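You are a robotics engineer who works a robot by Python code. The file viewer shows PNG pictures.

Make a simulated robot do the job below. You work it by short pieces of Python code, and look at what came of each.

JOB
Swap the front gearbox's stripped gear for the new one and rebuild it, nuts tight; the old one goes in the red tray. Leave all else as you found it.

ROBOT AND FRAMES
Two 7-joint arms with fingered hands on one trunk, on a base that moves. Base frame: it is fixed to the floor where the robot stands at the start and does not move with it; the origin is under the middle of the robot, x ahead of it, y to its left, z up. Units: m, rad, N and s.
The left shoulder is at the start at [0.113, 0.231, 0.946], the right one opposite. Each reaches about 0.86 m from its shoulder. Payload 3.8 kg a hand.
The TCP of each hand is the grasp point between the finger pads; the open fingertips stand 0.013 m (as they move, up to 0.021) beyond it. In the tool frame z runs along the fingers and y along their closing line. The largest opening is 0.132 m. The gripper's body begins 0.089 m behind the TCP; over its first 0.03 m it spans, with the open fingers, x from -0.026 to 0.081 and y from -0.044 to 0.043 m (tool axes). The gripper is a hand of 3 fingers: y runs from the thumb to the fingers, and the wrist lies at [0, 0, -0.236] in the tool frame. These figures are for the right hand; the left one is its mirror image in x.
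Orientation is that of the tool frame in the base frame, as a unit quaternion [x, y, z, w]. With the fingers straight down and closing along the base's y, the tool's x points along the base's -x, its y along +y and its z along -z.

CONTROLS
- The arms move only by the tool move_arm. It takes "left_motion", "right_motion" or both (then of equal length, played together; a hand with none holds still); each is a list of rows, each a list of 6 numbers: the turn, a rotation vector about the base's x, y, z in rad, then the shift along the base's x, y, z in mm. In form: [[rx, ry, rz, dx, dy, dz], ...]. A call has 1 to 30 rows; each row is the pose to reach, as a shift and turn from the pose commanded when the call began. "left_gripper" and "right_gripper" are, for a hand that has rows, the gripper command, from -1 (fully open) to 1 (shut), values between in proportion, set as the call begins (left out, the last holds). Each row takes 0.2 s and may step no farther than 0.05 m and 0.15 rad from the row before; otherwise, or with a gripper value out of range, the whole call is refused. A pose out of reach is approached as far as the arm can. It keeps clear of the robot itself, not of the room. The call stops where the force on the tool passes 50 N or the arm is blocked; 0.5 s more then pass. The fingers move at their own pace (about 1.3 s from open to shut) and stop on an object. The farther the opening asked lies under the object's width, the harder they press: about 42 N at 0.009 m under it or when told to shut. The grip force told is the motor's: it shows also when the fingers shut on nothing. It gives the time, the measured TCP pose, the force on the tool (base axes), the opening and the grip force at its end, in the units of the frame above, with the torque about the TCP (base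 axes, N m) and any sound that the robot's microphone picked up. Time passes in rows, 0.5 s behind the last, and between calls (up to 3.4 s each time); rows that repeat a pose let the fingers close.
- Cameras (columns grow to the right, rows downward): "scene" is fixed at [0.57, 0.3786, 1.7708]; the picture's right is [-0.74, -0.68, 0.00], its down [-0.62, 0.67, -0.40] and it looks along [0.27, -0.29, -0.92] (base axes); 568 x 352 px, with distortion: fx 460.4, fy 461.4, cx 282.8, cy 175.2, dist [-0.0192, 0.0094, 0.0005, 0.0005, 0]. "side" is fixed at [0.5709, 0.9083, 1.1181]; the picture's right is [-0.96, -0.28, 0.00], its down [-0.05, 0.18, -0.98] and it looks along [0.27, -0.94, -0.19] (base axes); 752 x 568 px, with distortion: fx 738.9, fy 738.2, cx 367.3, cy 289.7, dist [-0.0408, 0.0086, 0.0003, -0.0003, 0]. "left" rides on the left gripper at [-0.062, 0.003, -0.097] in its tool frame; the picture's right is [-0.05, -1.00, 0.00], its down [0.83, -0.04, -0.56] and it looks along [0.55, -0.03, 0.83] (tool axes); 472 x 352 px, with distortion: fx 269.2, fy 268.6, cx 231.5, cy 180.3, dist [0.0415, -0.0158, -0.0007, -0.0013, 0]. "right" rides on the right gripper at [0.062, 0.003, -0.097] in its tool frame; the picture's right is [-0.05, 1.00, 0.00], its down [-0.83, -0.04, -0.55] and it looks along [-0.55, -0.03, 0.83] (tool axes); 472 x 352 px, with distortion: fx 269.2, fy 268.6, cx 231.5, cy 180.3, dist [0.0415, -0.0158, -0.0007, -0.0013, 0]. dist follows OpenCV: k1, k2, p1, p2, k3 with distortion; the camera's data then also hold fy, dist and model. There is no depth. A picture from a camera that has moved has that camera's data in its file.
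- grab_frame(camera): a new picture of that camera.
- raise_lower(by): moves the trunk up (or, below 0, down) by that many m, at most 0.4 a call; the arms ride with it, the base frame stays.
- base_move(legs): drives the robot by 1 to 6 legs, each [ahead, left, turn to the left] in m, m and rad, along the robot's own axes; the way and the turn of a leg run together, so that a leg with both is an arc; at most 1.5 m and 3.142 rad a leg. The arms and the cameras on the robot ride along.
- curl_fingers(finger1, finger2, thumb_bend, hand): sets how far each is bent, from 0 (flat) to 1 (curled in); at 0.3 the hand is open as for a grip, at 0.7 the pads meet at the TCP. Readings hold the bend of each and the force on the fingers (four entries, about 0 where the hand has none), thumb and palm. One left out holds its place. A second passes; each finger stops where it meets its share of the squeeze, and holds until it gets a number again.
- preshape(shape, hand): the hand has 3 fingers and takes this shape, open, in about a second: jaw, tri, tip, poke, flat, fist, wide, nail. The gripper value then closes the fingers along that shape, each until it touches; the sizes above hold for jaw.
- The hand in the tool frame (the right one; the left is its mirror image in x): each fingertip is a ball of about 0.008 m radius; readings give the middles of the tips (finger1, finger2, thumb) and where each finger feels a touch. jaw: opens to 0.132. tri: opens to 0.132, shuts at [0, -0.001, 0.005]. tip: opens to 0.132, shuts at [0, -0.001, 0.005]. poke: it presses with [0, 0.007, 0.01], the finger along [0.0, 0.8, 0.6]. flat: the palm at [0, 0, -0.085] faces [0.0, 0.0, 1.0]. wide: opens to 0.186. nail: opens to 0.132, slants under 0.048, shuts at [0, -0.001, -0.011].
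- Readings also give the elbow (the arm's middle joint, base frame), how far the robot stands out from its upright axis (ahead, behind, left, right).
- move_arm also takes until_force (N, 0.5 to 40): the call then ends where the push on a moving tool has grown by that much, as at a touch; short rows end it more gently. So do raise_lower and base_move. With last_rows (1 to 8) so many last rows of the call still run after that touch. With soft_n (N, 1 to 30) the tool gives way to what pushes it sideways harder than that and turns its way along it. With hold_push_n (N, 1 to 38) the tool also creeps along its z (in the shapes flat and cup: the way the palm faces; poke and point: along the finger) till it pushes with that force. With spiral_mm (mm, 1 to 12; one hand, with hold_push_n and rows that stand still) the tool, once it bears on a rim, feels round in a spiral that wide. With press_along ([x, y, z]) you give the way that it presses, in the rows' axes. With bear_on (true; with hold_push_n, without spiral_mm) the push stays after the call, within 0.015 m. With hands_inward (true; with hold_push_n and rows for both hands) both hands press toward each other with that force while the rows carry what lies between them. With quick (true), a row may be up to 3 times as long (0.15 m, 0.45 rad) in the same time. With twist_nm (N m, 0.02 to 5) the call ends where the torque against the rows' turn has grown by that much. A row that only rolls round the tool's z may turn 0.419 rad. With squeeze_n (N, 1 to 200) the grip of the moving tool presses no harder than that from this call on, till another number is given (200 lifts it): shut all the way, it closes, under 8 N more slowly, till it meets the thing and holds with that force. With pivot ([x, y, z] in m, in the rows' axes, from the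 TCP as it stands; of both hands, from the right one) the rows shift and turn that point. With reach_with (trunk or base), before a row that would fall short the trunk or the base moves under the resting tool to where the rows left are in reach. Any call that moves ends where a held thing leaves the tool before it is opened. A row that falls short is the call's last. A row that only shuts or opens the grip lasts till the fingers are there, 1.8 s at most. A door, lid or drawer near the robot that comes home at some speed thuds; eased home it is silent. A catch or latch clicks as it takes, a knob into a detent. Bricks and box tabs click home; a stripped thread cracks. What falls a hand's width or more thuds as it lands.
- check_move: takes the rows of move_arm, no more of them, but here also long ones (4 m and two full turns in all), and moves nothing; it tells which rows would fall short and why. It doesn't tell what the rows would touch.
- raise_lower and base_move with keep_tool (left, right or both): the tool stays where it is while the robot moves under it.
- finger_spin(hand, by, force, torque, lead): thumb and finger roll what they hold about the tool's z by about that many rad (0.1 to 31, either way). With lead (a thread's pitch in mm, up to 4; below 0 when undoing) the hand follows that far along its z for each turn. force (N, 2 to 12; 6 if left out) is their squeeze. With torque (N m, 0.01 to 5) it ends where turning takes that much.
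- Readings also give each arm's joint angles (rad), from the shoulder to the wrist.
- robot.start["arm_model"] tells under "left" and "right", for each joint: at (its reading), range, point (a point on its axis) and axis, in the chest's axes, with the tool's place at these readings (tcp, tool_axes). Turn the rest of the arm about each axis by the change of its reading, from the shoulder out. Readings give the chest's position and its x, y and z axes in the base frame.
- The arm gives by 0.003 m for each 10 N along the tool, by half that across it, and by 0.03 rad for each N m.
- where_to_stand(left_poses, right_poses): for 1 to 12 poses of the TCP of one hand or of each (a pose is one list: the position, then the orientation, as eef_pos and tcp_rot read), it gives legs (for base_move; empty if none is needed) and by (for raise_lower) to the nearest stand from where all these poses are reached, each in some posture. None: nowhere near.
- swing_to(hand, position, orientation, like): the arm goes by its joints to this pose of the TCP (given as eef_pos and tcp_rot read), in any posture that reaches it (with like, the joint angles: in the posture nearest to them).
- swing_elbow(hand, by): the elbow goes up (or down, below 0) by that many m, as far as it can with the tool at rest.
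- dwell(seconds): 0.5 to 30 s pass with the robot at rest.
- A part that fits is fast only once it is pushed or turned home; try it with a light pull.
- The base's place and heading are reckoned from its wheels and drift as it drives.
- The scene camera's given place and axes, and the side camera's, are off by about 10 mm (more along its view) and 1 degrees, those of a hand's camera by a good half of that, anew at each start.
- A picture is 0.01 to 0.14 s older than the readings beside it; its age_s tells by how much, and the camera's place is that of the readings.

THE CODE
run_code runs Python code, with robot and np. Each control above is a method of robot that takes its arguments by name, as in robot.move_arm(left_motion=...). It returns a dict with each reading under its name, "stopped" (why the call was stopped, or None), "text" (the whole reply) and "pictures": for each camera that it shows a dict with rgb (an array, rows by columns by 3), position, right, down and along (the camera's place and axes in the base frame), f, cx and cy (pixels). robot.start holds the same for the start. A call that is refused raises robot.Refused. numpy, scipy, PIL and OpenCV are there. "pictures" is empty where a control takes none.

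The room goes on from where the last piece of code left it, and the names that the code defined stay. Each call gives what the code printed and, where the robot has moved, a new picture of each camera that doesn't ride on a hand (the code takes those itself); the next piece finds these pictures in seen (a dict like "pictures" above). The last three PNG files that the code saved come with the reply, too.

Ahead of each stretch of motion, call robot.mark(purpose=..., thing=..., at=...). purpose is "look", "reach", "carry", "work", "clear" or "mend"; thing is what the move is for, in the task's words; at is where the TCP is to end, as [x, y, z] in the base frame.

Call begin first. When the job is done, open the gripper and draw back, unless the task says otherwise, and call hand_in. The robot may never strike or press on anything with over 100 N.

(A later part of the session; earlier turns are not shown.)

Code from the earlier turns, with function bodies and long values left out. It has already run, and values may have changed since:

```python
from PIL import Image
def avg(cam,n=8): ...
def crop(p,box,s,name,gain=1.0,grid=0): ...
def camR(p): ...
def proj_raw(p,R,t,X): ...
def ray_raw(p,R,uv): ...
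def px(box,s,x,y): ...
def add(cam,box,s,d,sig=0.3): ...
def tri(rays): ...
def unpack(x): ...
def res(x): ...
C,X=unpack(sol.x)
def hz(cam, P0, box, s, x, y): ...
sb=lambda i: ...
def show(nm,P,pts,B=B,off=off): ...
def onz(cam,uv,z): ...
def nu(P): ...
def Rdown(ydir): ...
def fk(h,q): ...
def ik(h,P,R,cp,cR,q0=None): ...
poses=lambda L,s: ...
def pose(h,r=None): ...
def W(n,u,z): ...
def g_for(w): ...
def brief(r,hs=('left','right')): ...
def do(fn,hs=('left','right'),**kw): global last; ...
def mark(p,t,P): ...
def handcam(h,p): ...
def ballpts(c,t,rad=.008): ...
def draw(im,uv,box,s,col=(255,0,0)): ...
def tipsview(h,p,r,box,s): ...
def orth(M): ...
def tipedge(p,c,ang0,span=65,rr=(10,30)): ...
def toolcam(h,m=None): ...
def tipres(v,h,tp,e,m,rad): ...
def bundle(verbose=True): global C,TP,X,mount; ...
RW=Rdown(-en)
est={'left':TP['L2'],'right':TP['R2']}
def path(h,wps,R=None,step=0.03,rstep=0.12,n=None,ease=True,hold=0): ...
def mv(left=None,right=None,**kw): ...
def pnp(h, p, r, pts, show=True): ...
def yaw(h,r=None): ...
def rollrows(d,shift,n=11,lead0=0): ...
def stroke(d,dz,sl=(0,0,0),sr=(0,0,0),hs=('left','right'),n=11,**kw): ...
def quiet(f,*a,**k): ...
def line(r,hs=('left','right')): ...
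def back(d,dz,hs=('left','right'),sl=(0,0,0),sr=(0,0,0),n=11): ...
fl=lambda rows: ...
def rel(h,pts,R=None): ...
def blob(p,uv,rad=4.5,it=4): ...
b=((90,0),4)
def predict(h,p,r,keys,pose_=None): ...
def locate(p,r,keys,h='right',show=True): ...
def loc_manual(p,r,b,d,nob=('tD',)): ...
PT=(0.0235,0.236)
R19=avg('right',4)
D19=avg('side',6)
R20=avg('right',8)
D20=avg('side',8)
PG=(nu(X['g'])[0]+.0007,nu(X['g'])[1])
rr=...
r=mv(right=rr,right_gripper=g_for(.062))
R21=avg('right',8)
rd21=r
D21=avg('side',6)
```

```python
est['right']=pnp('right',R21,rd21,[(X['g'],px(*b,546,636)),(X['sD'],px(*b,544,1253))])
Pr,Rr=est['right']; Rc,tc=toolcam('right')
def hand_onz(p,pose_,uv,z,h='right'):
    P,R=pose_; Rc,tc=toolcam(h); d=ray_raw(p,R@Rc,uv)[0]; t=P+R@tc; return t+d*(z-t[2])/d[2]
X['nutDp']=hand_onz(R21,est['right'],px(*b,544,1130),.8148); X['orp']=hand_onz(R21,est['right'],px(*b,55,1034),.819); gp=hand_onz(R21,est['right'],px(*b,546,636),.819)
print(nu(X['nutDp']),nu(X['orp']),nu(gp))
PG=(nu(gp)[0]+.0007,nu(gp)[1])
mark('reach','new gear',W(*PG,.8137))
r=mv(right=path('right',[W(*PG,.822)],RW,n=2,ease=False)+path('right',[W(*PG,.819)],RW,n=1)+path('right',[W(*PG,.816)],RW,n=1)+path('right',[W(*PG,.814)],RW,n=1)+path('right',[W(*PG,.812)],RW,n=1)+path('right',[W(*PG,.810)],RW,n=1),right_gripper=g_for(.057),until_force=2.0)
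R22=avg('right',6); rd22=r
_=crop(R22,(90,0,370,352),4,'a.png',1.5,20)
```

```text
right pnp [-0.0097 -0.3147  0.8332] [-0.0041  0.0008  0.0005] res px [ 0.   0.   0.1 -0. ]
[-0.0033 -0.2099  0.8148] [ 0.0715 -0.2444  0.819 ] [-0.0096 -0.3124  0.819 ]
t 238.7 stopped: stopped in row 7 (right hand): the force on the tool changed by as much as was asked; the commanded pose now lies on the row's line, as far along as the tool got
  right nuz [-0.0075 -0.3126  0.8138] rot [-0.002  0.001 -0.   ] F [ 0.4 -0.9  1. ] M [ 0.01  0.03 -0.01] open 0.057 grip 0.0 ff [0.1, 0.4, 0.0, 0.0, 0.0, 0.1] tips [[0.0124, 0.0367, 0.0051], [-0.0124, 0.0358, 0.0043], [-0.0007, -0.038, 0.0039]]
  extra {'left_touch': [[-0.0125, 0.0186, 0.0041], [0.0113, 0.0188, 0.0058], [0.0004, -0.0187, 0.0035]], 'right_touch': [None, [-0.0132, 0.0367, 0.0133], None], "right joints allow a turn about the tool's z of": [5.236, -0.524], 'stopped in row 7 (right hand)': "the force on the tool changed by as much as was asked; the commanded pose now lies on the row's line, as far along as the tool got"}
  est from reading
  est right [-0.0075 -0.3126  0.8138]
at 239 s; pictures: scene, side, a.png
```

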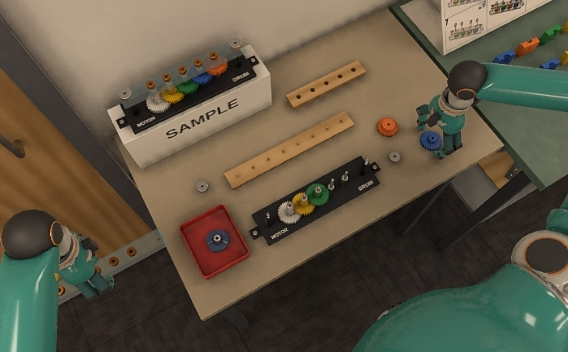

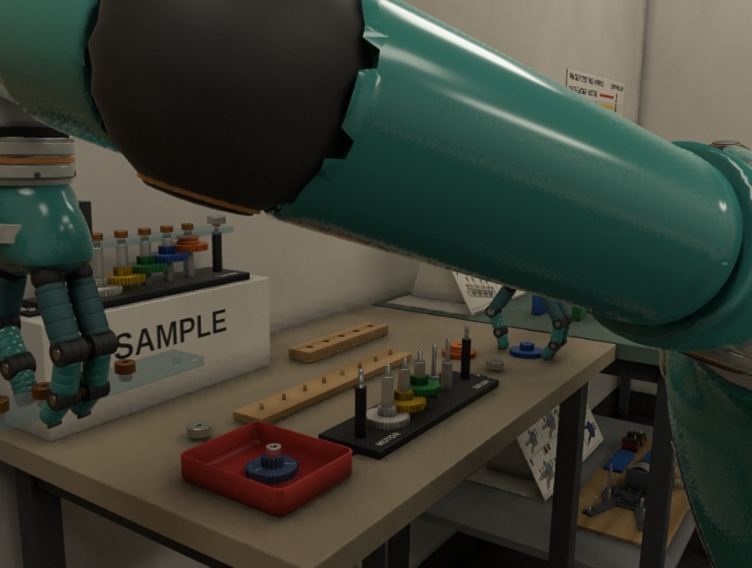

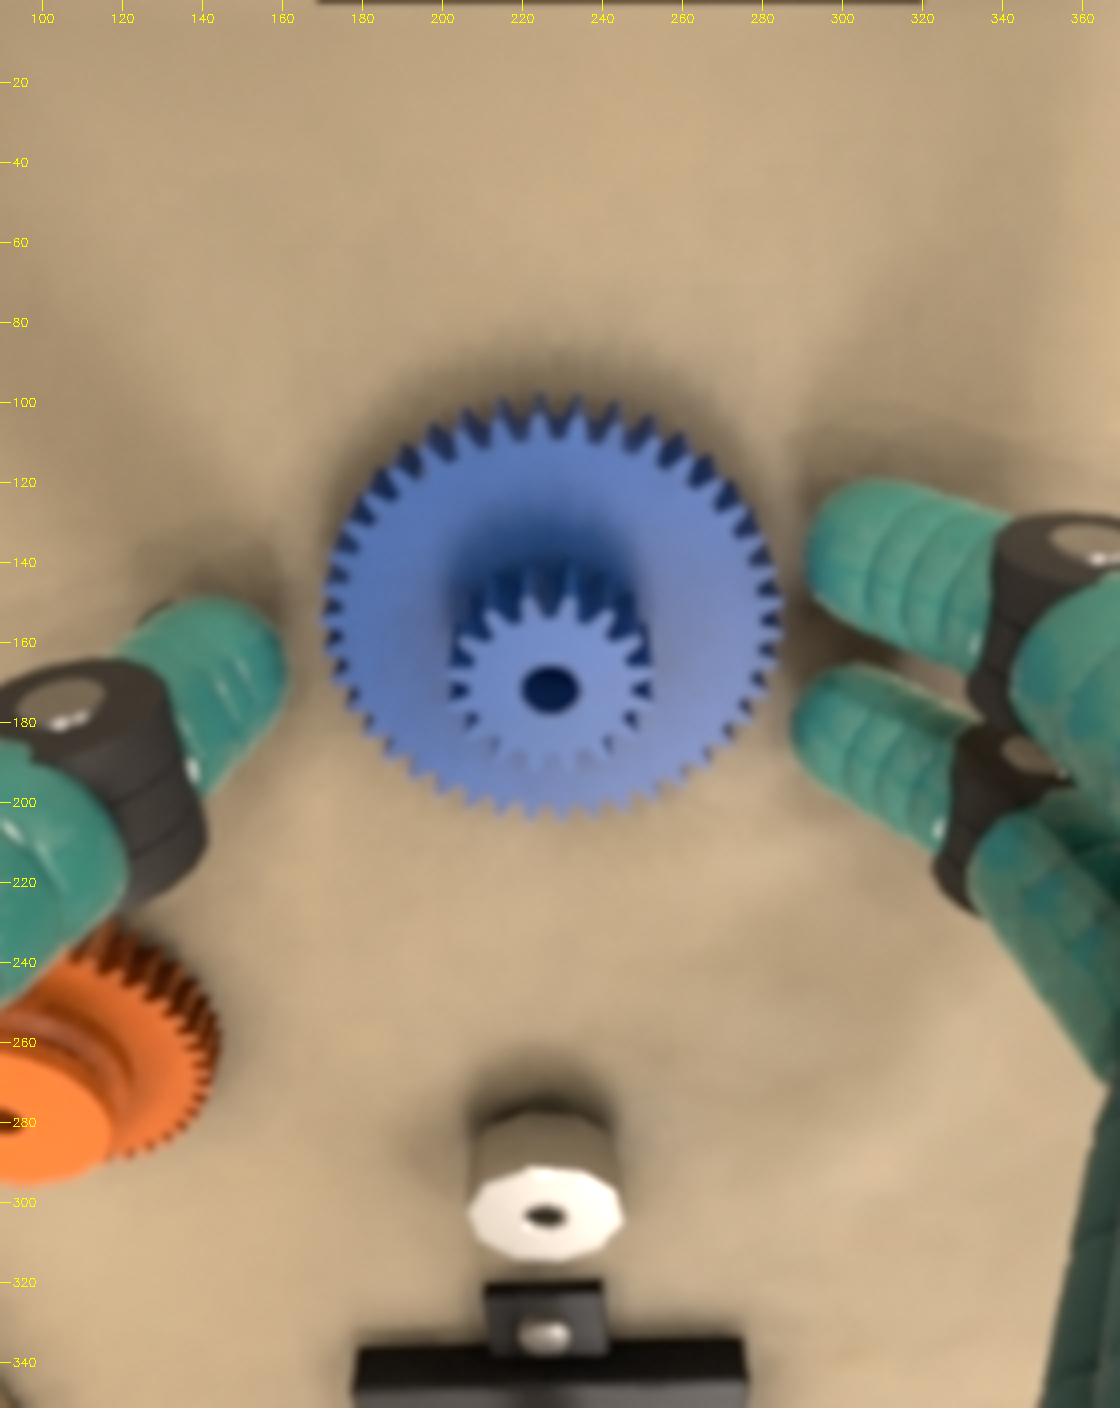

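```python
r=mv(right=[[0.]*6]*4,right_gripper=1,squeeze_n=12)
R23=avg('right',6)
mark('carry','new gear',W(*PG,.835))
r=mv(right=fl([[0,0,0,0,0,z] for z in (3,9,16,21)]))
R24=avg('right',8); rd24=r; D24=avg('side',8)
Image.fromarray(np.hstack([crop(R23,(140,80,320,230),4,None,1.5,20),crop(R24,(140,80,320,230),4,None,1.5,20)])).save('a.png'); _=crop(D24,(470,295,580,375),12,'c.png',1.6,10)
```

```text
t 240.4 stopped: None
  right nuz [-0.0078 -0.312   0.8142] rot [-0.003 -0.    -0.   ] F [0.5 0.9 2.9] M [ 0.02  0.02 -0.02] open 0.04 grip 12.2 ff [5.7, 4.6, 0.0, 0.0, 10.1, 0.1] tips [[0.0125, 0.0282, 0.005], [-0.0123, 0.0279, 0.0046], [0.0, -0.0272, 0.0039]]
  extra {'left_mean force': [0.12, 0.01, -1.97], 'left_touch': [[-0.0123, 0.0186, 0.0051], [0.0107, 0.0184, 0.0044], [-0.0005, -0.0191, 0.0038]], 'right_mean force': [-0.07, -0.12, 1.01], 'right_touch': [[0.0091, 0.0227, 0.0066], [-0.0079, 0.0238, 0.0068], [-0.001, -0.023, 0.0071]], "right joints allow a turn about the tool's z of": [5.236, -0.524]}
  est right [-0.0075 -0.3126  0.8138]
t 241.6 stopped: None
  right nuz [-0.0056 -0.3119  0.8353] rot [-0.001 -0.002 -0.   ] F [-0.4 -0.3 -0.4] M [ 0.   -0.01  0.03] open 0.0321 grip 12.4 ff [3.9, 3.8, 0.0, 0.0, 7.3, 0.1] tips [[0.0113, 0.0231, 0.0045], [-0.0121, 0.0233, 0.0036], [-0.0002, -0.0222, 0.0027]]
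  extra {'left_touch': [[-0.0115, 0.0191, 0.0048], [0.0114, 0.019, 0.0048], [-0.0001, -0.0194, 0.0038]], 'right_touch': [[0.0075, 0.0228, 0.0132], [-0.0068, 0.0222, 0.0132], [-0.0029, -0.0251, 0.0134]], "right joints allow a turn about the tool's z of": [5.236, -0.524]}
  est right [-0.0075 -0.3126  0.8348]
at 242 s; pictures: scene, side, a.png, c.png
```

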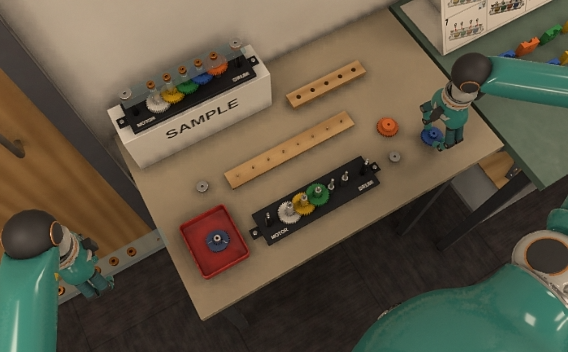

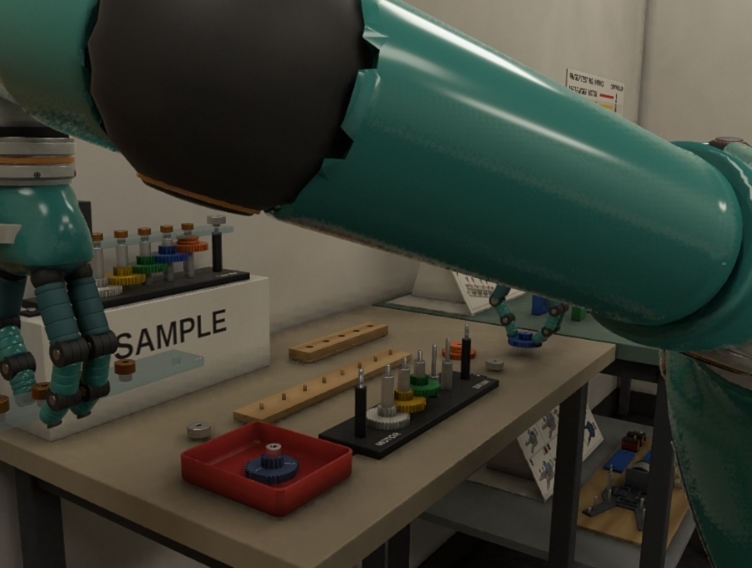

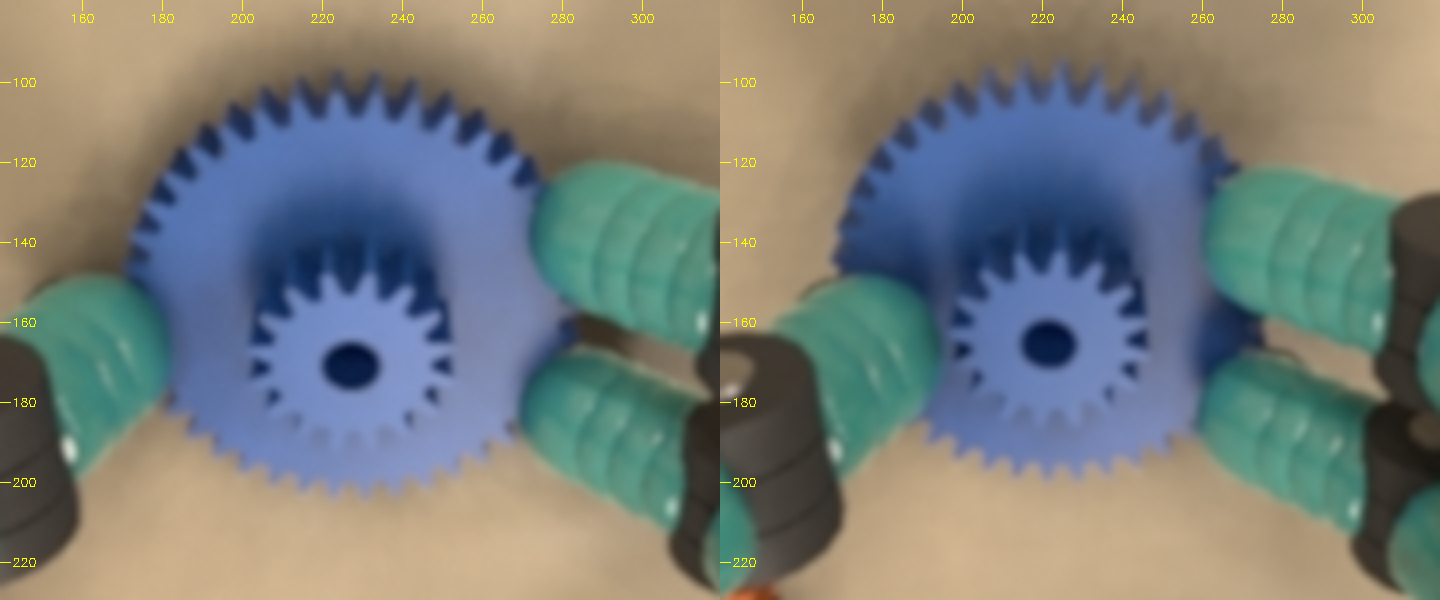

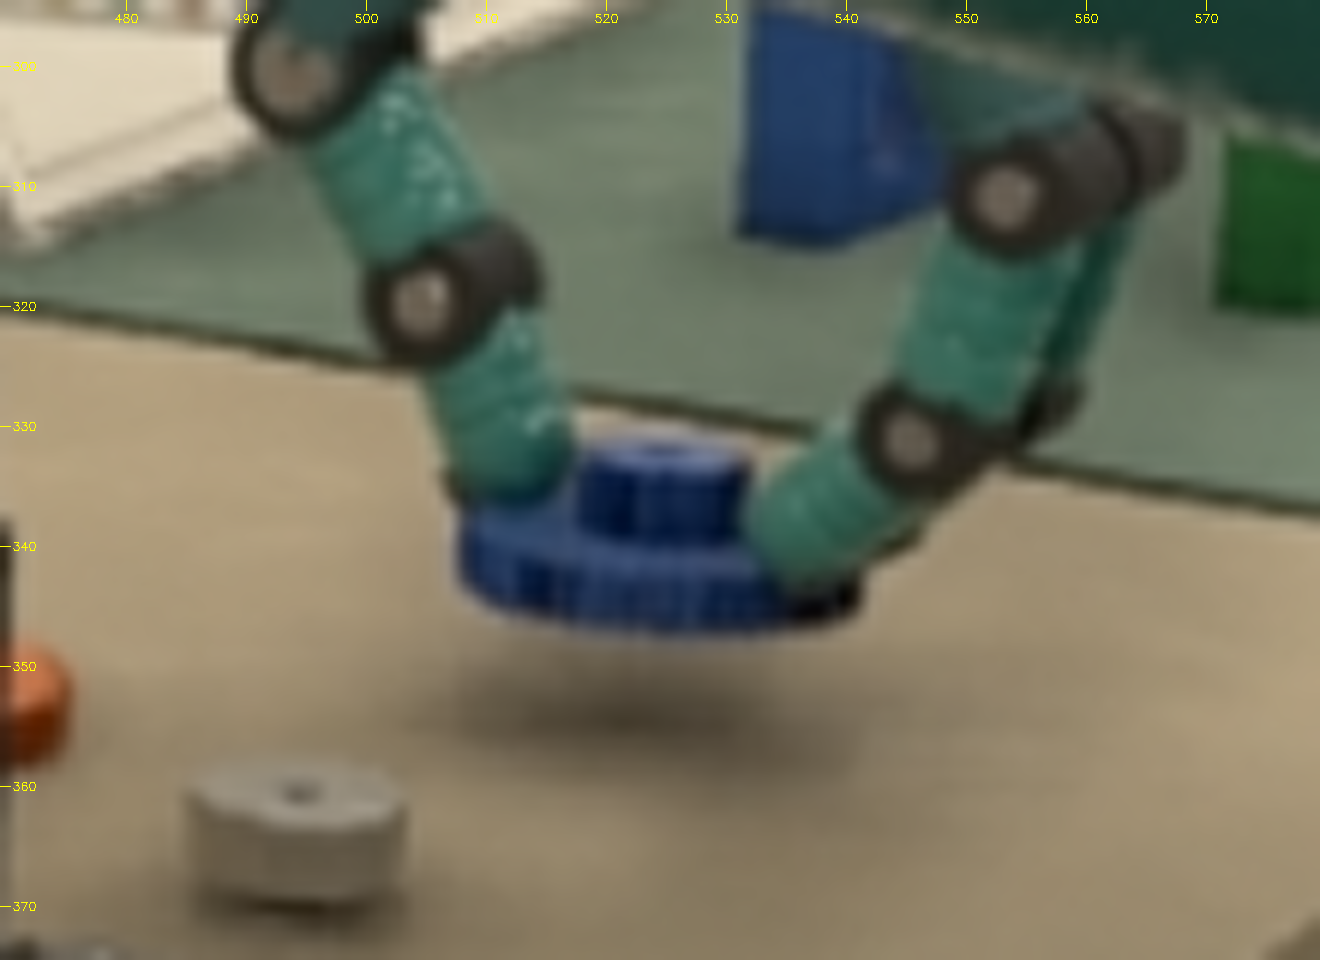

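```python
mark('mend','new gear',W(-.0075,-.3126,.821))
r=mv(right=fl([[0,0,0,0,0,-z] for z in (4,8,10,12,14,16,18)]),until_force=2.0)
r=mv(right=[[0.]*6]*2+fl([[0,0,0,0,0,z] for z in (4,10,14)]),right_gripper=g_for(.06))
r=do('preshape',hs=['right'],shape='nail',hand='right')
r=mv(right=[[0.]*6]*3,right_gripper=g_for(.034))
R25=avg('right',8); rd25=r; D25=avg('side',8)
crop(R25,(90,0,370,352),4,'a.png',1.5,20); _=crop(D25,(470,295,580,375),12,'c.png',1.6,10)
```

```text
t 244.0 stopped: stopped in row 7 (right hand): the force on the tool changed by as much as was asked; the commanded pose now lies on the row's line, as far along as the tool got
  right nuz [-0.0083 -0.3108  0.8205] rot [-0.003 -0.    -0.   ] F [ 0.2 -0.   0.8] M [ 0.   -0.01  0.02] open 0.0326 grip 11.9 ff [4.5, 4.1, 0.0, 0.1, 8.0, 0.0] tips [[0.0113, 0.0231, 0.0045], [-0.0121, 0.0233, 0.0036], [-0.0002, -0.0222, 0.0027]]
  extra {'left_touch': [[-0.012, 0.0186, 0.0047], [0.0111, 0.0196, 0.005], [-0.0001, -0.0187, 0.0039]], 'right_touch': [[0.0061, 0.0215, 0.0129], [-0.007, 0.0218, 0.0124], [-0.0028, -0.0249, 0.0128]], "right joints allow a turn about the tool's z of": [5.236, -0.524], 'stopped in row 7 (right hand)': "the force on the tool changed by as much as was asked; the commanded pose now lies on the row's line, as far along as the tool got"}
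  est from reading
  est right [-0.0083 -0.3108  0.8205]
t 246.1 stopped: None
  right nuz [-0.0077 -0.3111  0.8341] rot [-0.001 -0.002 -0.   ] F [-0.2  0.2 -0.9] M [-0.01 -0.01  0.02] open 0.0599 grip 0.0 ff [0.0, 0.1, 0.0, 0.0, 0.1, 0.0] tips [[0.0121, 0.0377, 0.0051], [-0.0112, 0.0373, 0.0047], [-0.0001, -0.0389, 0.0037]]
  extra {'left_touch': [[-0.0121, 0.0187, 0.0045], [0.0115, 0.0187, 0.0054], [0.0003, -0.02, 0.0039]], "right joints allow a turn about the tool's z of": [5.236, -0.524]}
  est right [-0.0083 -0.3108  0.8345]
t 247.0 stopped: None
  right nuz [-0.0079 -0.311   0.834 ] rot [-0.003 -0.    -0.   ] F [-0.5 -0.1  0.6] M [-0.   -0.02  0.  ] open 0.1313 grip 0.0 ff [0.0, 0.0, 0.0, 0.0, 0.0, 0.0] tips [[0.0126, 0.073, 0.0052], [-0.0121, 0.0735, 0.0061], [-0.0003, -0.0737, 0.0056]]
  extra {'left_touch': [[-0.0117, 0.0194, 0.0052], [0.0111, 0.0189, 0.0049], [-0.0003, -0.0187, 0.0041]]}
t 249.7 stopped: None
  right nuz [-0.0079 -0.311   0.834 ] rot [-0.003 -0.    -0.   ] F [-0.2  0.6 -0.8] M [ 0.04 -0.01  0.01] open 0.0353 grip 0.1 ff [0.0, 0.0, 0.0, 0.1, 0.1, 0.0] tips [[0.0112, 0.0255, -0.0116], [-0.0123, 0.0252, -0.0111], [0.0007, -0.0261, -0.0126]]
  extra {'left_mean force': [0.15, -0.17, -1.77], 'left_touch': [[-0.0124, 0.0196, 0.0051], [0.0115, 0.0186, 0.0041], [0.0002, -0.019, 0.0042]], 'right_mean force': [0.02, 0.05, -0.06], "right joints allow a turn about the tool's z of": [5.236, -0.524]}
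  est right [-0.0083 -0.3108  0.8345]
at 250 s; pictures: scene, side, a.png, c.png
```

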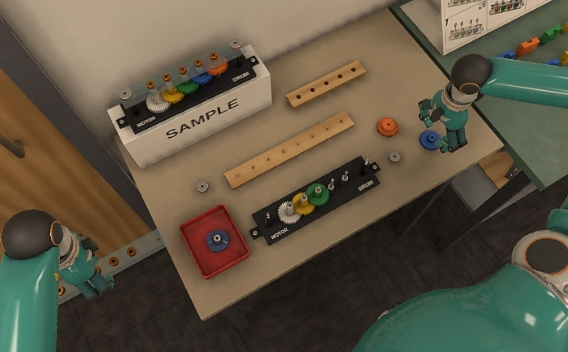

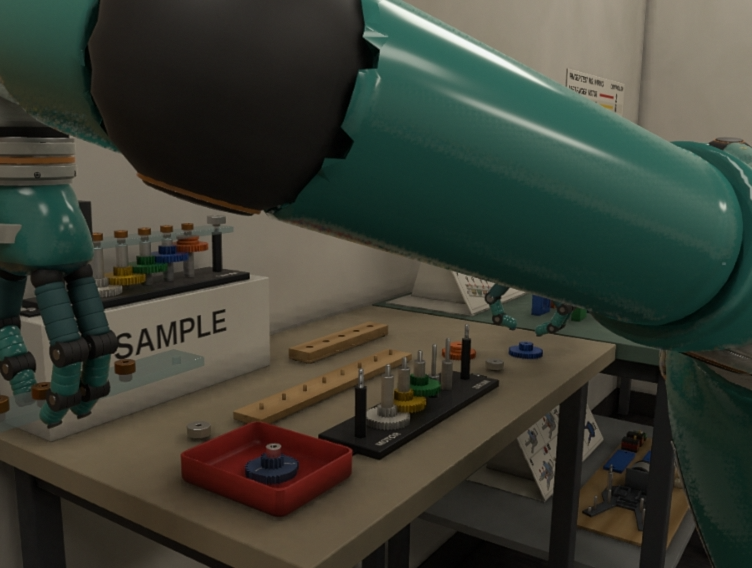

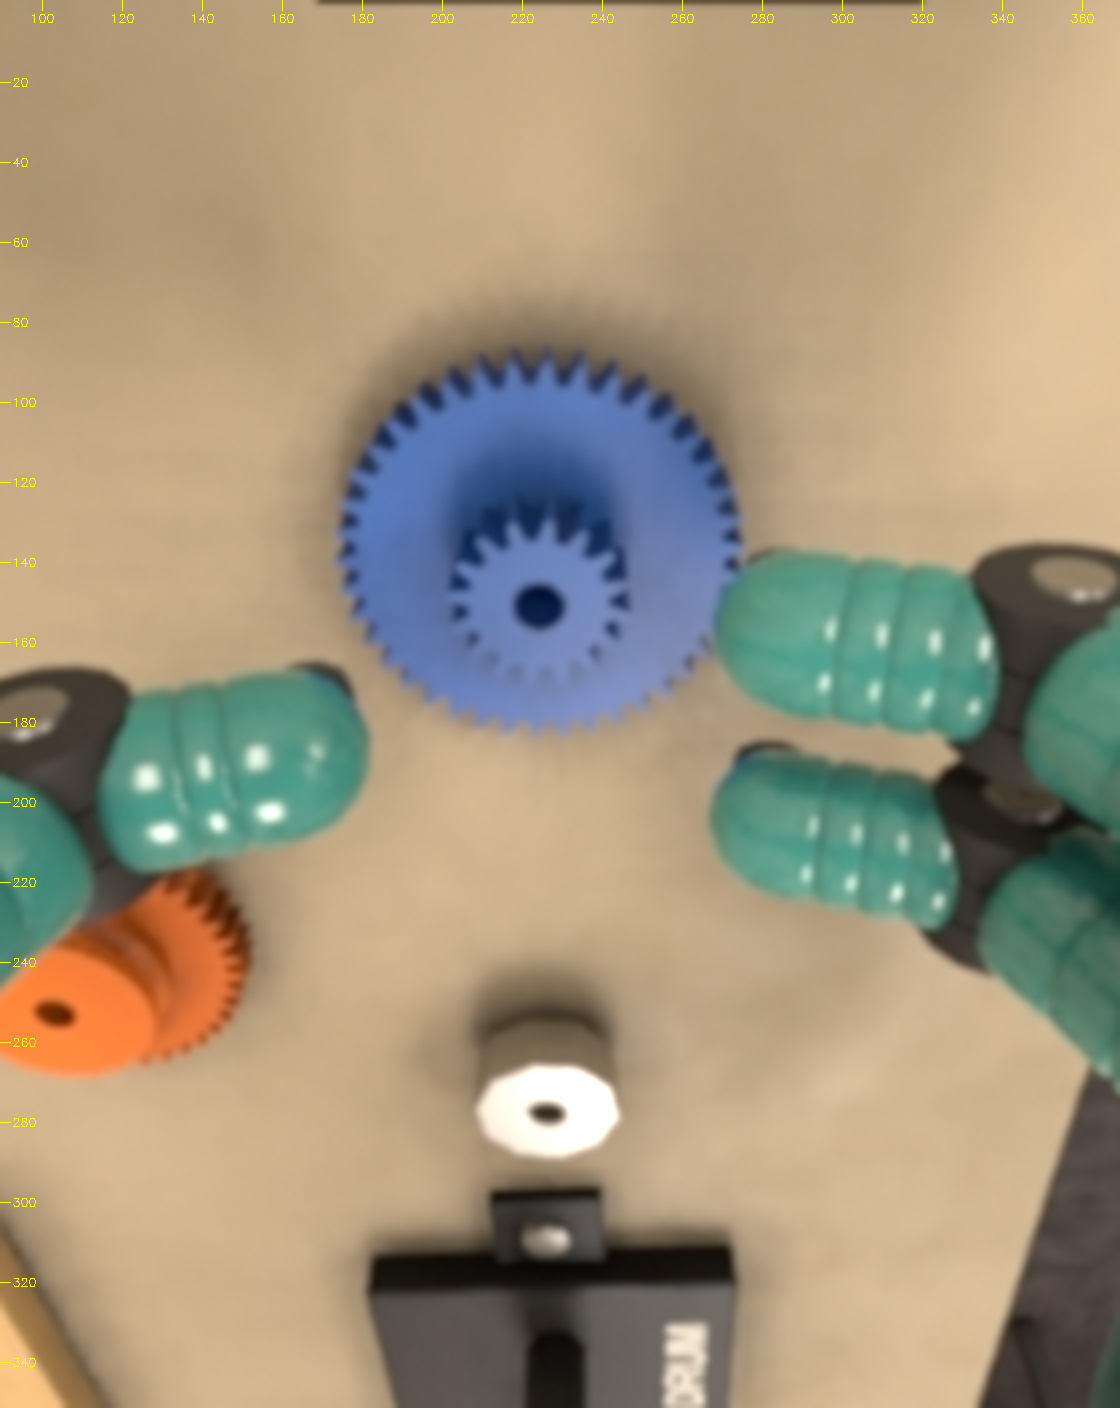

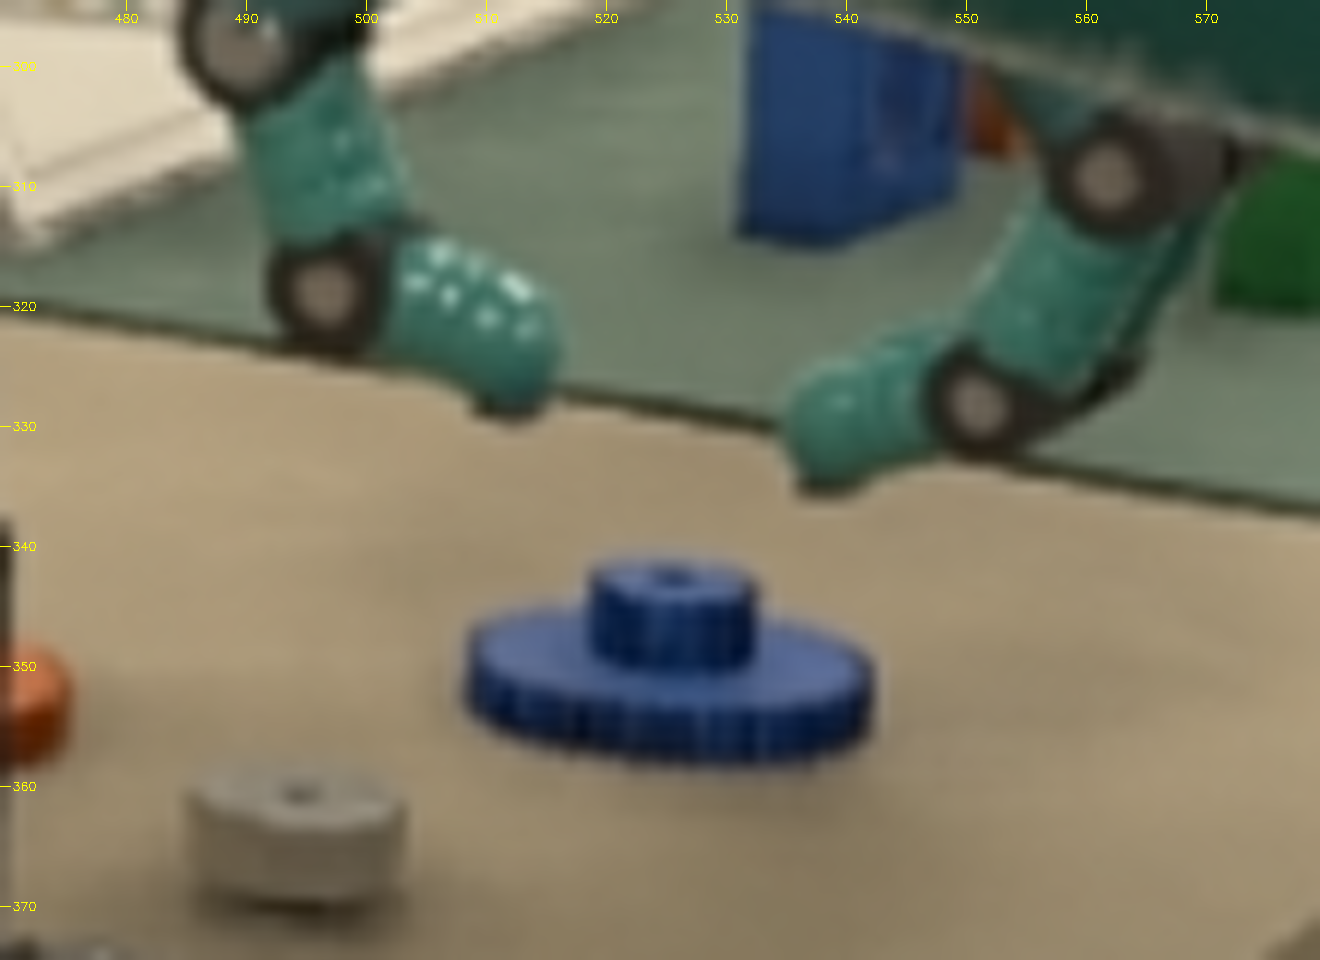

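```python
est['right']=pnp('right',R25,rd25,[(X['nutDp'],px(*b,547,1113)),(X['sD'],px(*b,546,1238)),(X['orp'],px(*b,55,1014))])
gp=hand_onz(R25,est['right'],px(*b,539,606),.819); print(nu(gp))
PG=(nu(gp)[0]+.0022,nu(gp)[1])
mark('reach','new gear',W(*PG,.8065))
r=mv(right=path('right',[W(*PG,.826),W(*PG,.814)],RW,n=3),right_gripper=g_for(.028))
r=mv(right=fl([[0,0,0,0,0,-z] for z in (2,4,6,8,10,12)]),until_force=2.5)
R26=avg('right',6); rd26=r; D26=avg('side',8)
crop(R26,(90,0,370,352),4,'a.png',1.5,20); _=crop(D26,(470,295,580,375),12,'c.png',1.6,10)
```

```text
right pnp [-0.0092 -0.3114  0.8341] [-0.0027 -0.0013 -0.0004] res px [-0.1 -0.1  0.2  0.1  0.  -0. ]
[-0.0084 -0.3128  0.819 ]
t 250.8 stopped: None
  right nuz [-0.004  -0.3135  0.8117] rot [0.002 0.006 0.001] F [-0.1  1.5  0. ] M [-0.03 -0.05  0.  ] open 0.0283 grip 0.0 ff [0.0, 0.0, 0.1, 0.0, 0.1, 0.0] tips [[0.0121, 0.0211, -0.0108], [-0.0118, 0.0208, -0.0113], [0.0, -0.0231, -0.0123]]
  extra {'left_touch': [[-0.0125, 0.0194, 0.0047], [0.0108, 0.0194, 0.0054], [-0.0004, -0.0185, 0.0033]], "right joints allow a turn about the tool's z of": [5.236, -0.524]}
  est right [-0.0062 -0.3128  0.814 ]
t 252.5 stopped: stopped in row 6 (right hand): the force on the tool changed by as much as was asked; the commanded pose now lies on the row's line, as far along as the tool got
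  right nuz [-0.0047 -0.313   0.8051] rot [0.002 0.006 0.001] F [-0.1 -0.3  0. ] M [-0.01 -0.03  0.  ] open 0.0282 grip 0.0 ff [0.4, 0.5, 0.0, 0.1, 0.0, 0.0] tips [[0.0113, 0.0229, -0.0112], [-0.0117, 0.022, -0.0109], [0.0002, -0.0225, -0.0121]]
  extra {'left_touch': [[-0.0125, 0.0189, 0.0045], [0.0108, 0.0189, 0.006], [0.0, -0.0186, 0.0044]], 'right_touch': [[0.0132, 0.0166, -0.0026], [-0.0101, 0.0169, -0.0032], None], "right joints allow a turn about the tool's z of": [5.236, -0.524], 'stopped in row 6 (right hand)': "the force on the tool changed by as much as was asked; the commanded pose now lies on the row's line, as far along as the tool got"}
  est from reading
  est right [-0.0047 -0.313   0.8051]
at 252 s; pictures: scene, side, a.png, c.png
```

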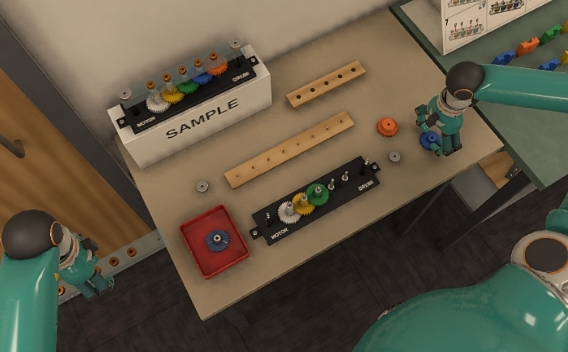

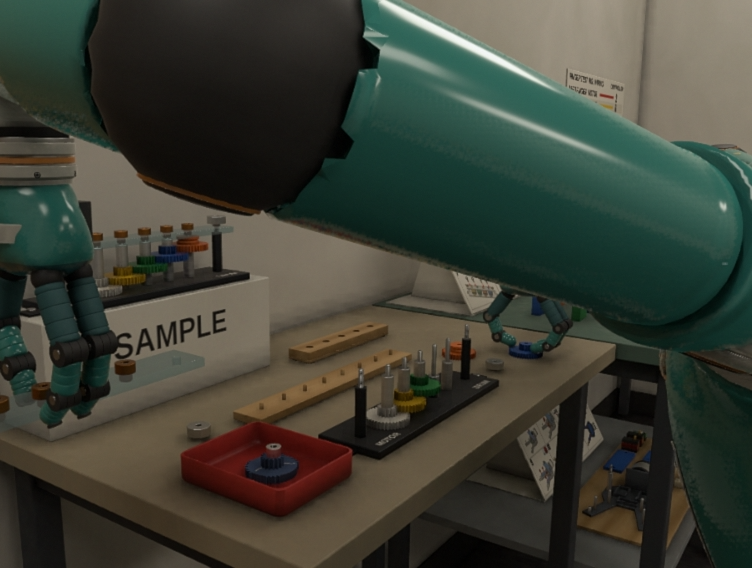

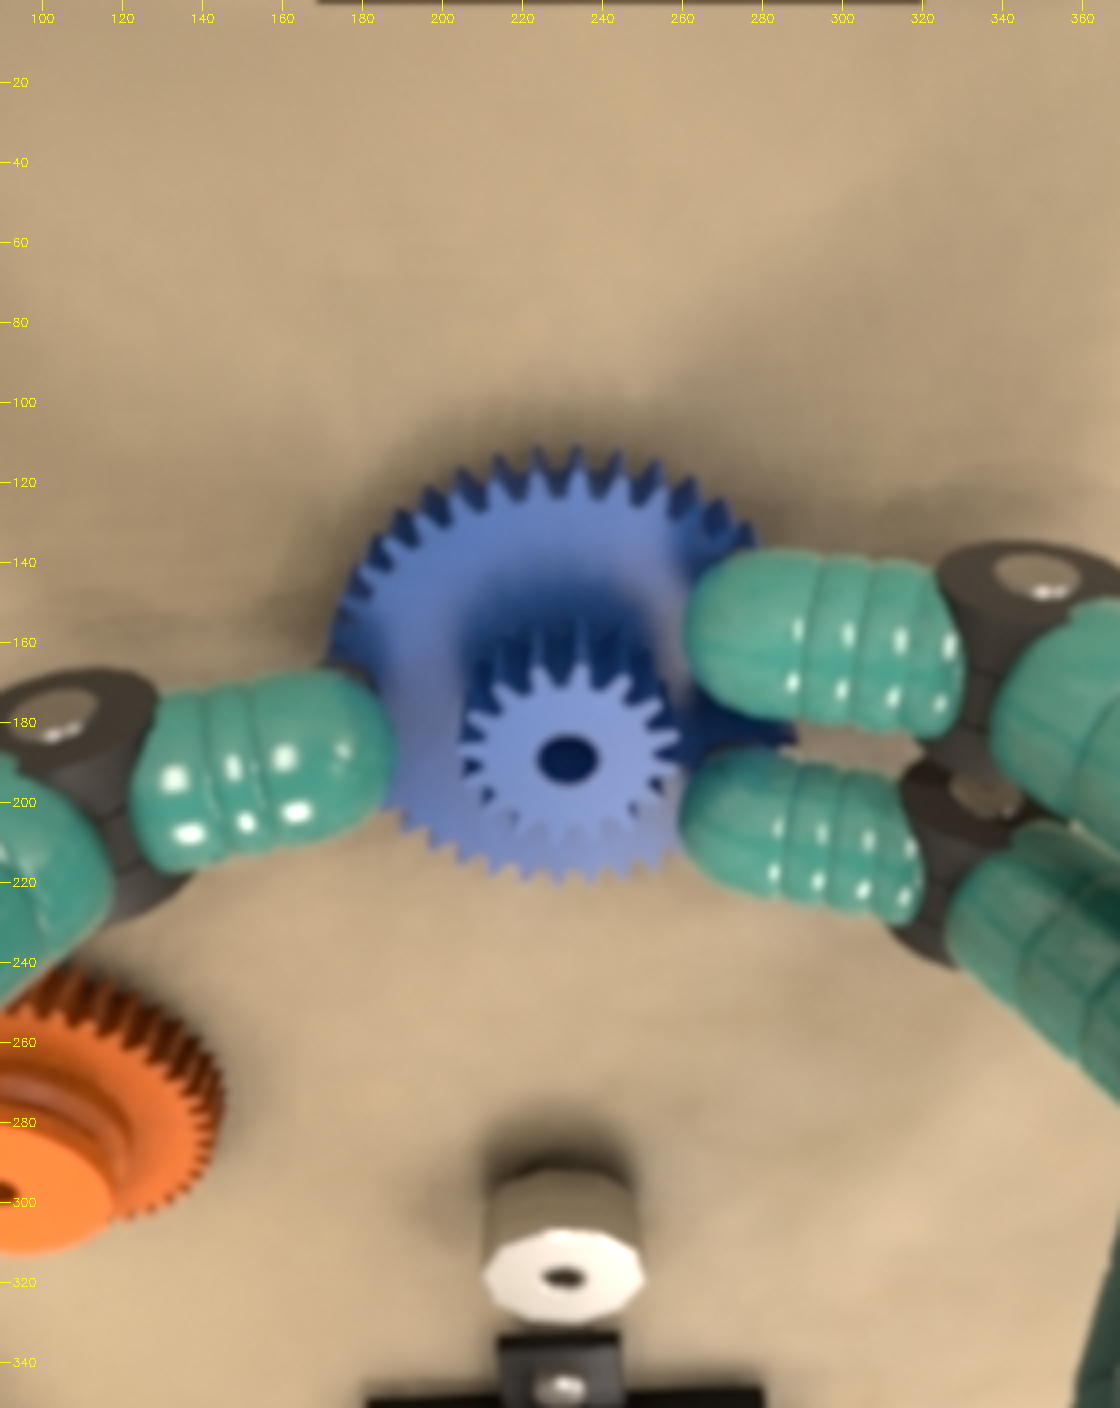

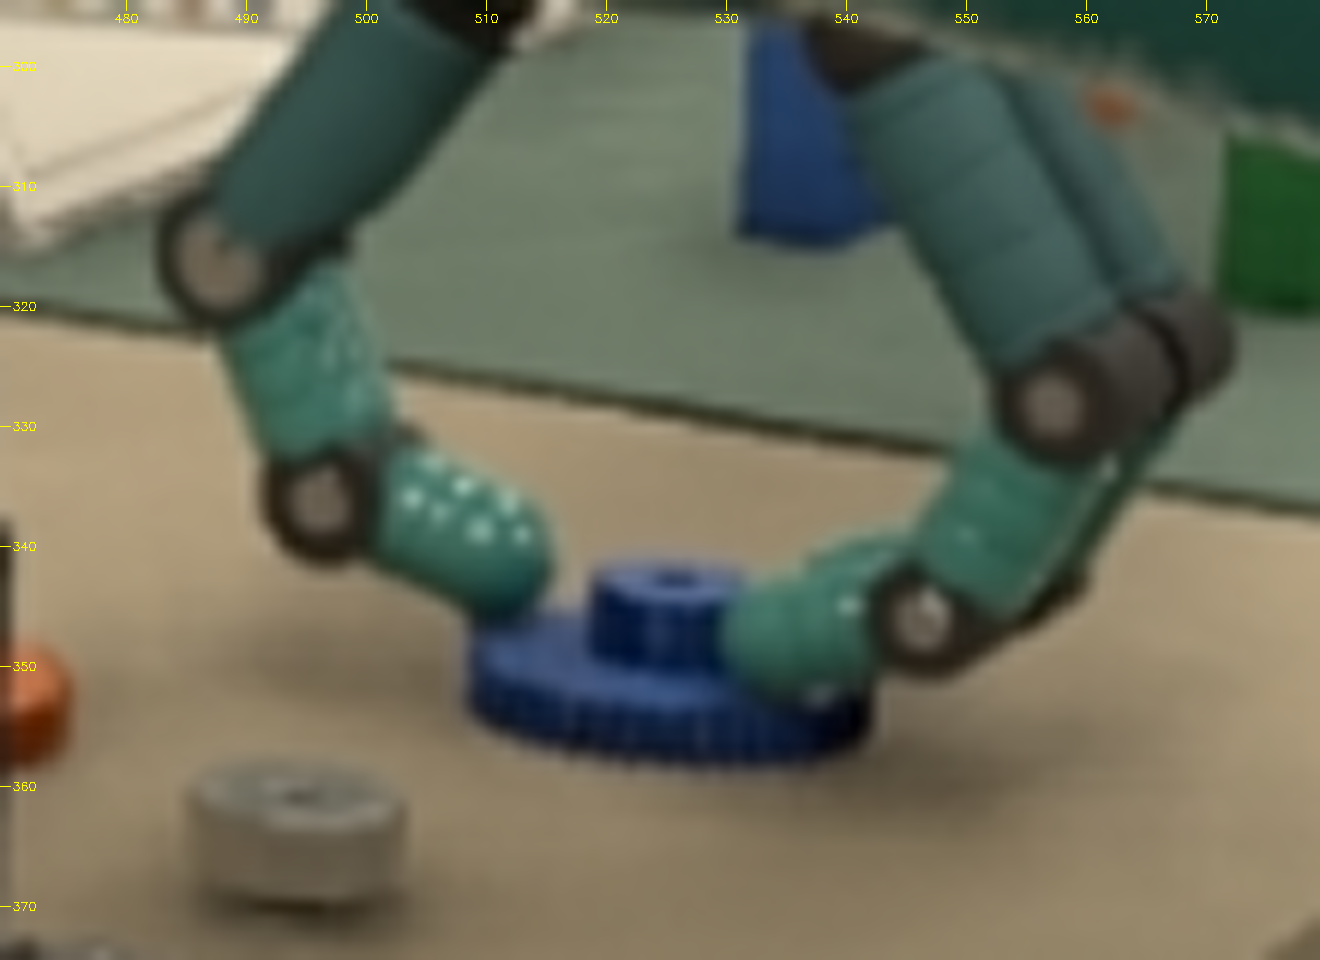

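```python
r=mv(right=[[0.]*6]*5,right_gripper=1,squeeze_n=7,hold_push_n=2)
R27=avg('right',6)
mark('carry','new gear',W(*PG,.825))
r=mv(right=fl([[0,0,0,0,0,z] for z in (3,8,14,20)]))
R28=avg('right',8); rd28=r; D28=avg('side',8)
Image.fromarray(np.hstack([crop(R27,(140,90,320,240),4,None,1.5,20),crop(R28,(140,90,320,240),4,None,1.5,20)])).save('a.png'); _=crop(D28,(470,295,580,375),12,'c.png',1.6,10)
```

```text
t 254.2 stopped: None
  right nuz [-0.0053 -0.3129  0.8047] rot [0.002 0.006 0.001] F [ 0.2 -0.   2.3] M [0.08 0.06 0.  ] open 0.0101 grip 6.7 ff [2.8, 4.8, 0.0, 0.0, 5.4, 0.0] tips [[0.012, 0.011, -0.0114], [-0.011, 0.0115, -0.011], [-0.0001, -0.0151, -0.0129]]
  extra {'left_mean force': [0.02, 0.06, -1.61], 'left_touch': [[-0.0126, 0.0191, 0.0044], [0.0117, 0.019, 0.0064], [-0.0005, -0.0188, 0.0038]], 'right_mean force': [-0.19, 0.13, 2.12], 'right_touch': [[0.0076, 0.0059, -0.006], [-0.0082, 0.0089, -0.0055], [-0.0013, -0.0088, -0.0118]], "right joints allow a turn about the tool's z of": [5.236, -0.524]}
  est from reading
  est right [-0.0053 -0.3129  0.8047]
t 255.3 stopped: None
  right nuz [-0.0041 -0.3143  0.8248] rot [0.001 0.004 0.001] F [0.7 0.4 0.6] M [ 0.   -0.01 -0.02] open 0.0091 grip 7.0 ff [3.4, 3.7, 0.0, 0.0, 6.8, 0.0] tips [[0.012, 0.011, -0.0114], [-0.011, 0.0115, -0.011], [-0.0005, -0.0153, -0.012]]
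  extra {'left_touch': [[-0.0115, 0.0191, 0.0038], [0.0111, 0.0197, 0.0058], [0.0003, -0.0193, 0.0042]], 'right_touch': [[0.007, 0.0049, -0.0065], [-0.0074, 0.0074, -0.0072], [-0.0003, -0.0093, -0.0112]], "right joints allow a turn about the tool's z of": [5.236, -0.524]}
  est right [-0.0053 -0.3129  0.8247]
at 255 s; pictures: scene, side, a.png, c.png
```

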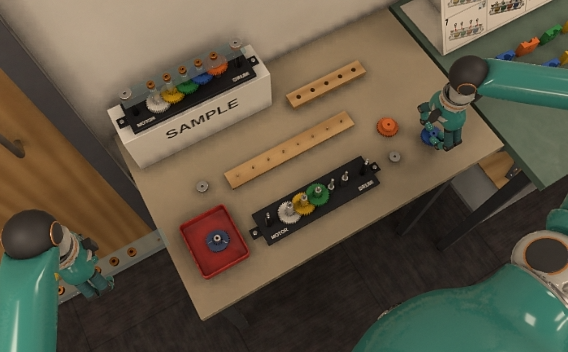

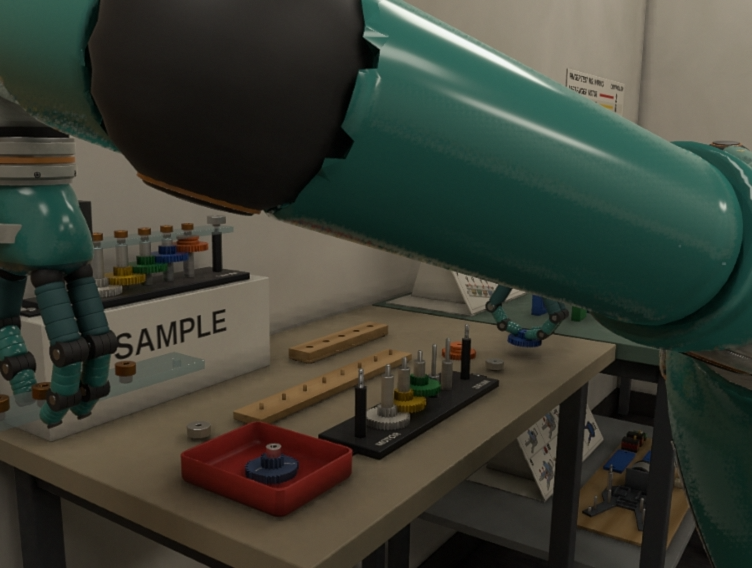

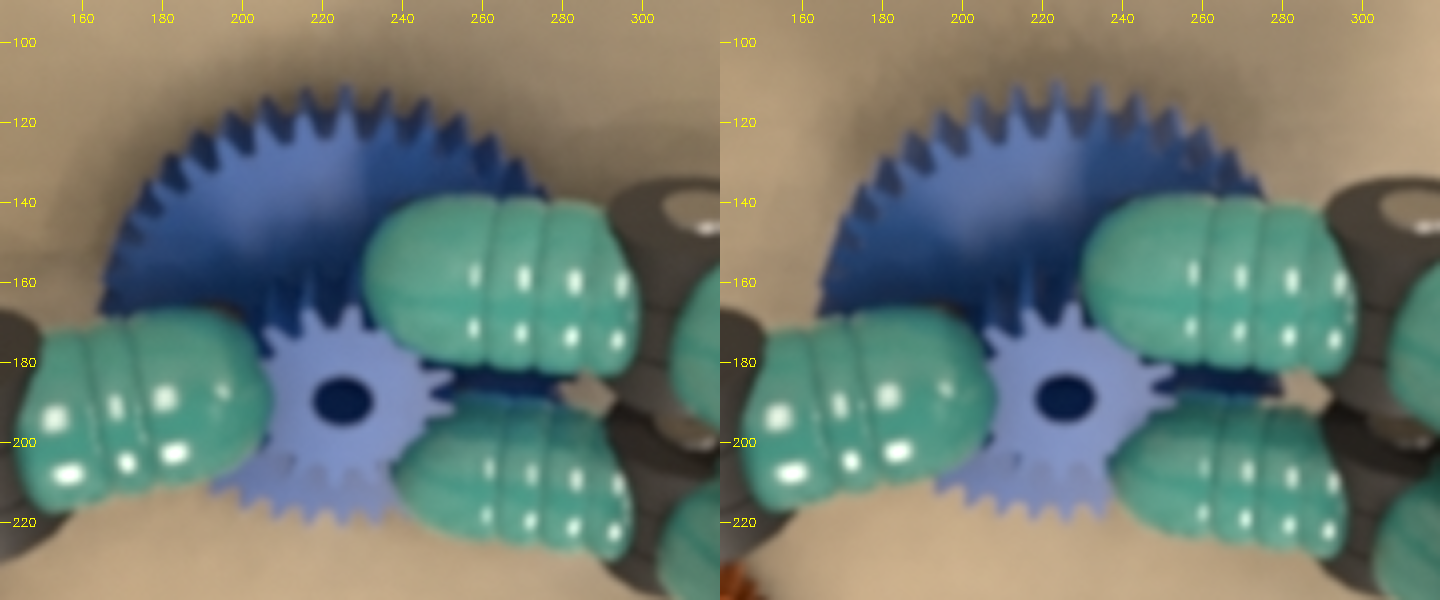

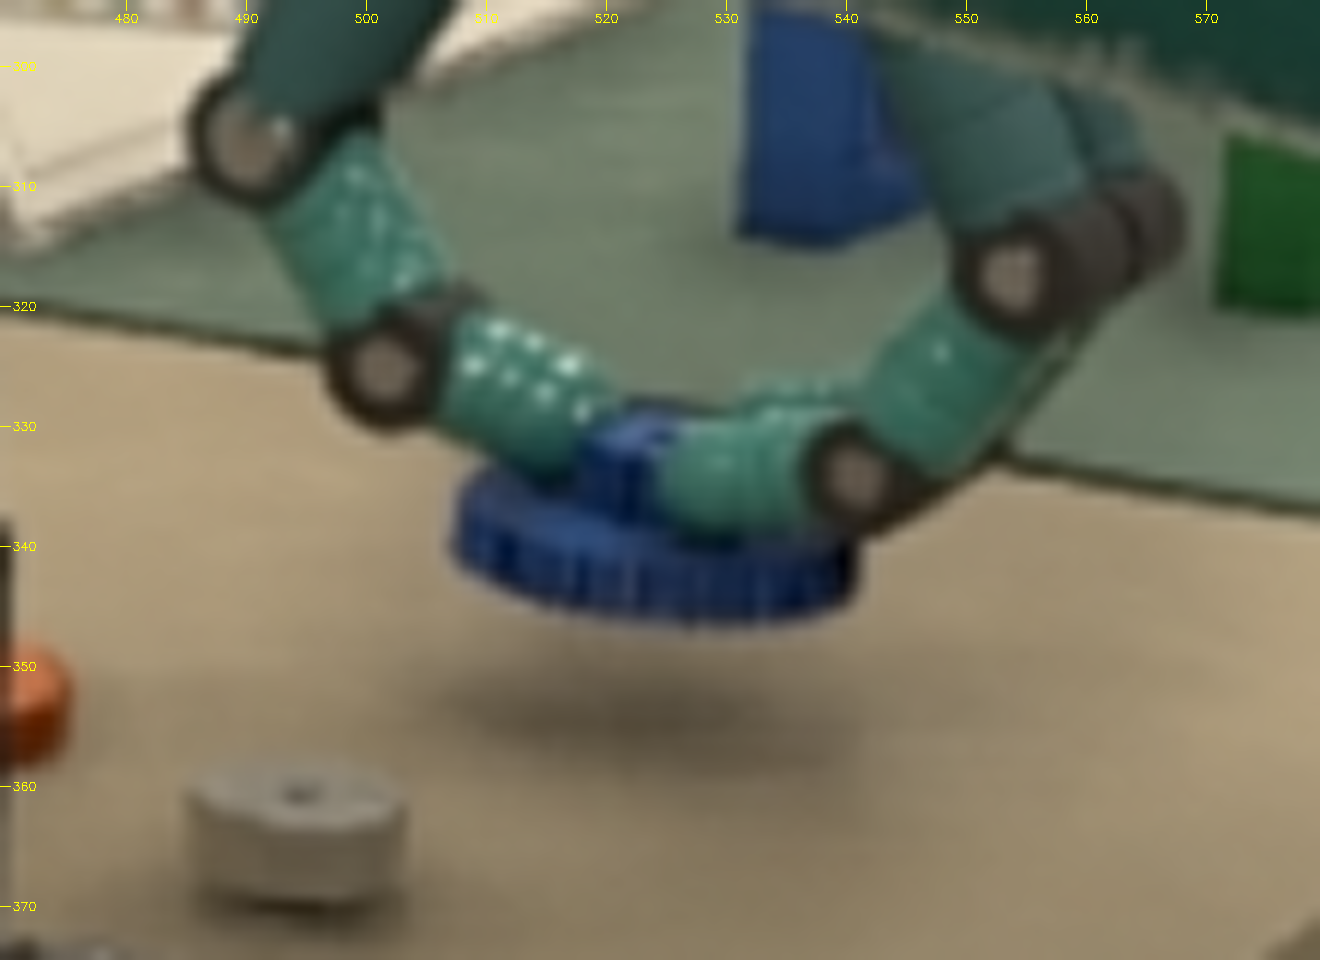

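```python
mark('carry','new gear',W(0,-.035,.887))
r=mv(right=path('right',[W(-.005,-.305,.85),W(-.004,-.265,.885),W(-.002,-.19,.904),W(0,-.09,.905),W(0,-.045,.899),W(0,-.035,.8875)],RW,step=.028))
R29=avg('right',10); rd29=r; D29=avg('side',10)
crop(R29,(90,0,370,352),4,'a.png',1.5,20); crop(R29,(160,100,295,230),10,'b.png',1.7,10); _=crop(D29,(390,305,490,385),14,'c.png',1.7,10)
```

```text
t 259.0 stopped: None
  right nuz [ 0.0003 -0.0365  0.8857] rot [ 0.003 -0.007 -0.   ] F [0.4 0.4 0.1] M [-0.03  0.01  0.  ] open 0.0091 grip 6.8 ff [3.2, 3.9, 0.1, 0.0, 6.1, 0.1] tips [[0.012, 0.011, -0.0114], [-0.011, 0.0115, -0.011], [-0.0005, -0.0153, -0.012]]
  extra {'left_touch': [[-0.0128, 0.0189, 0.0051], [0.0109, 0.0191, 0.0058], [0.0004, -0.0183, 0.0043]], 'right_touch': [[0.0067, 0.0048, -0.0071], [-0.0068, 0.0072, -0.0064], [-0.0009, -0.0091, -0.0088]], "right joints allow a turn about the tool's z of": [4.712, -1.222]}
  est right [ 0.     -0.035   0.8875]
at 259 s; pictures: scene, side, a.png, b.png, c.png
```

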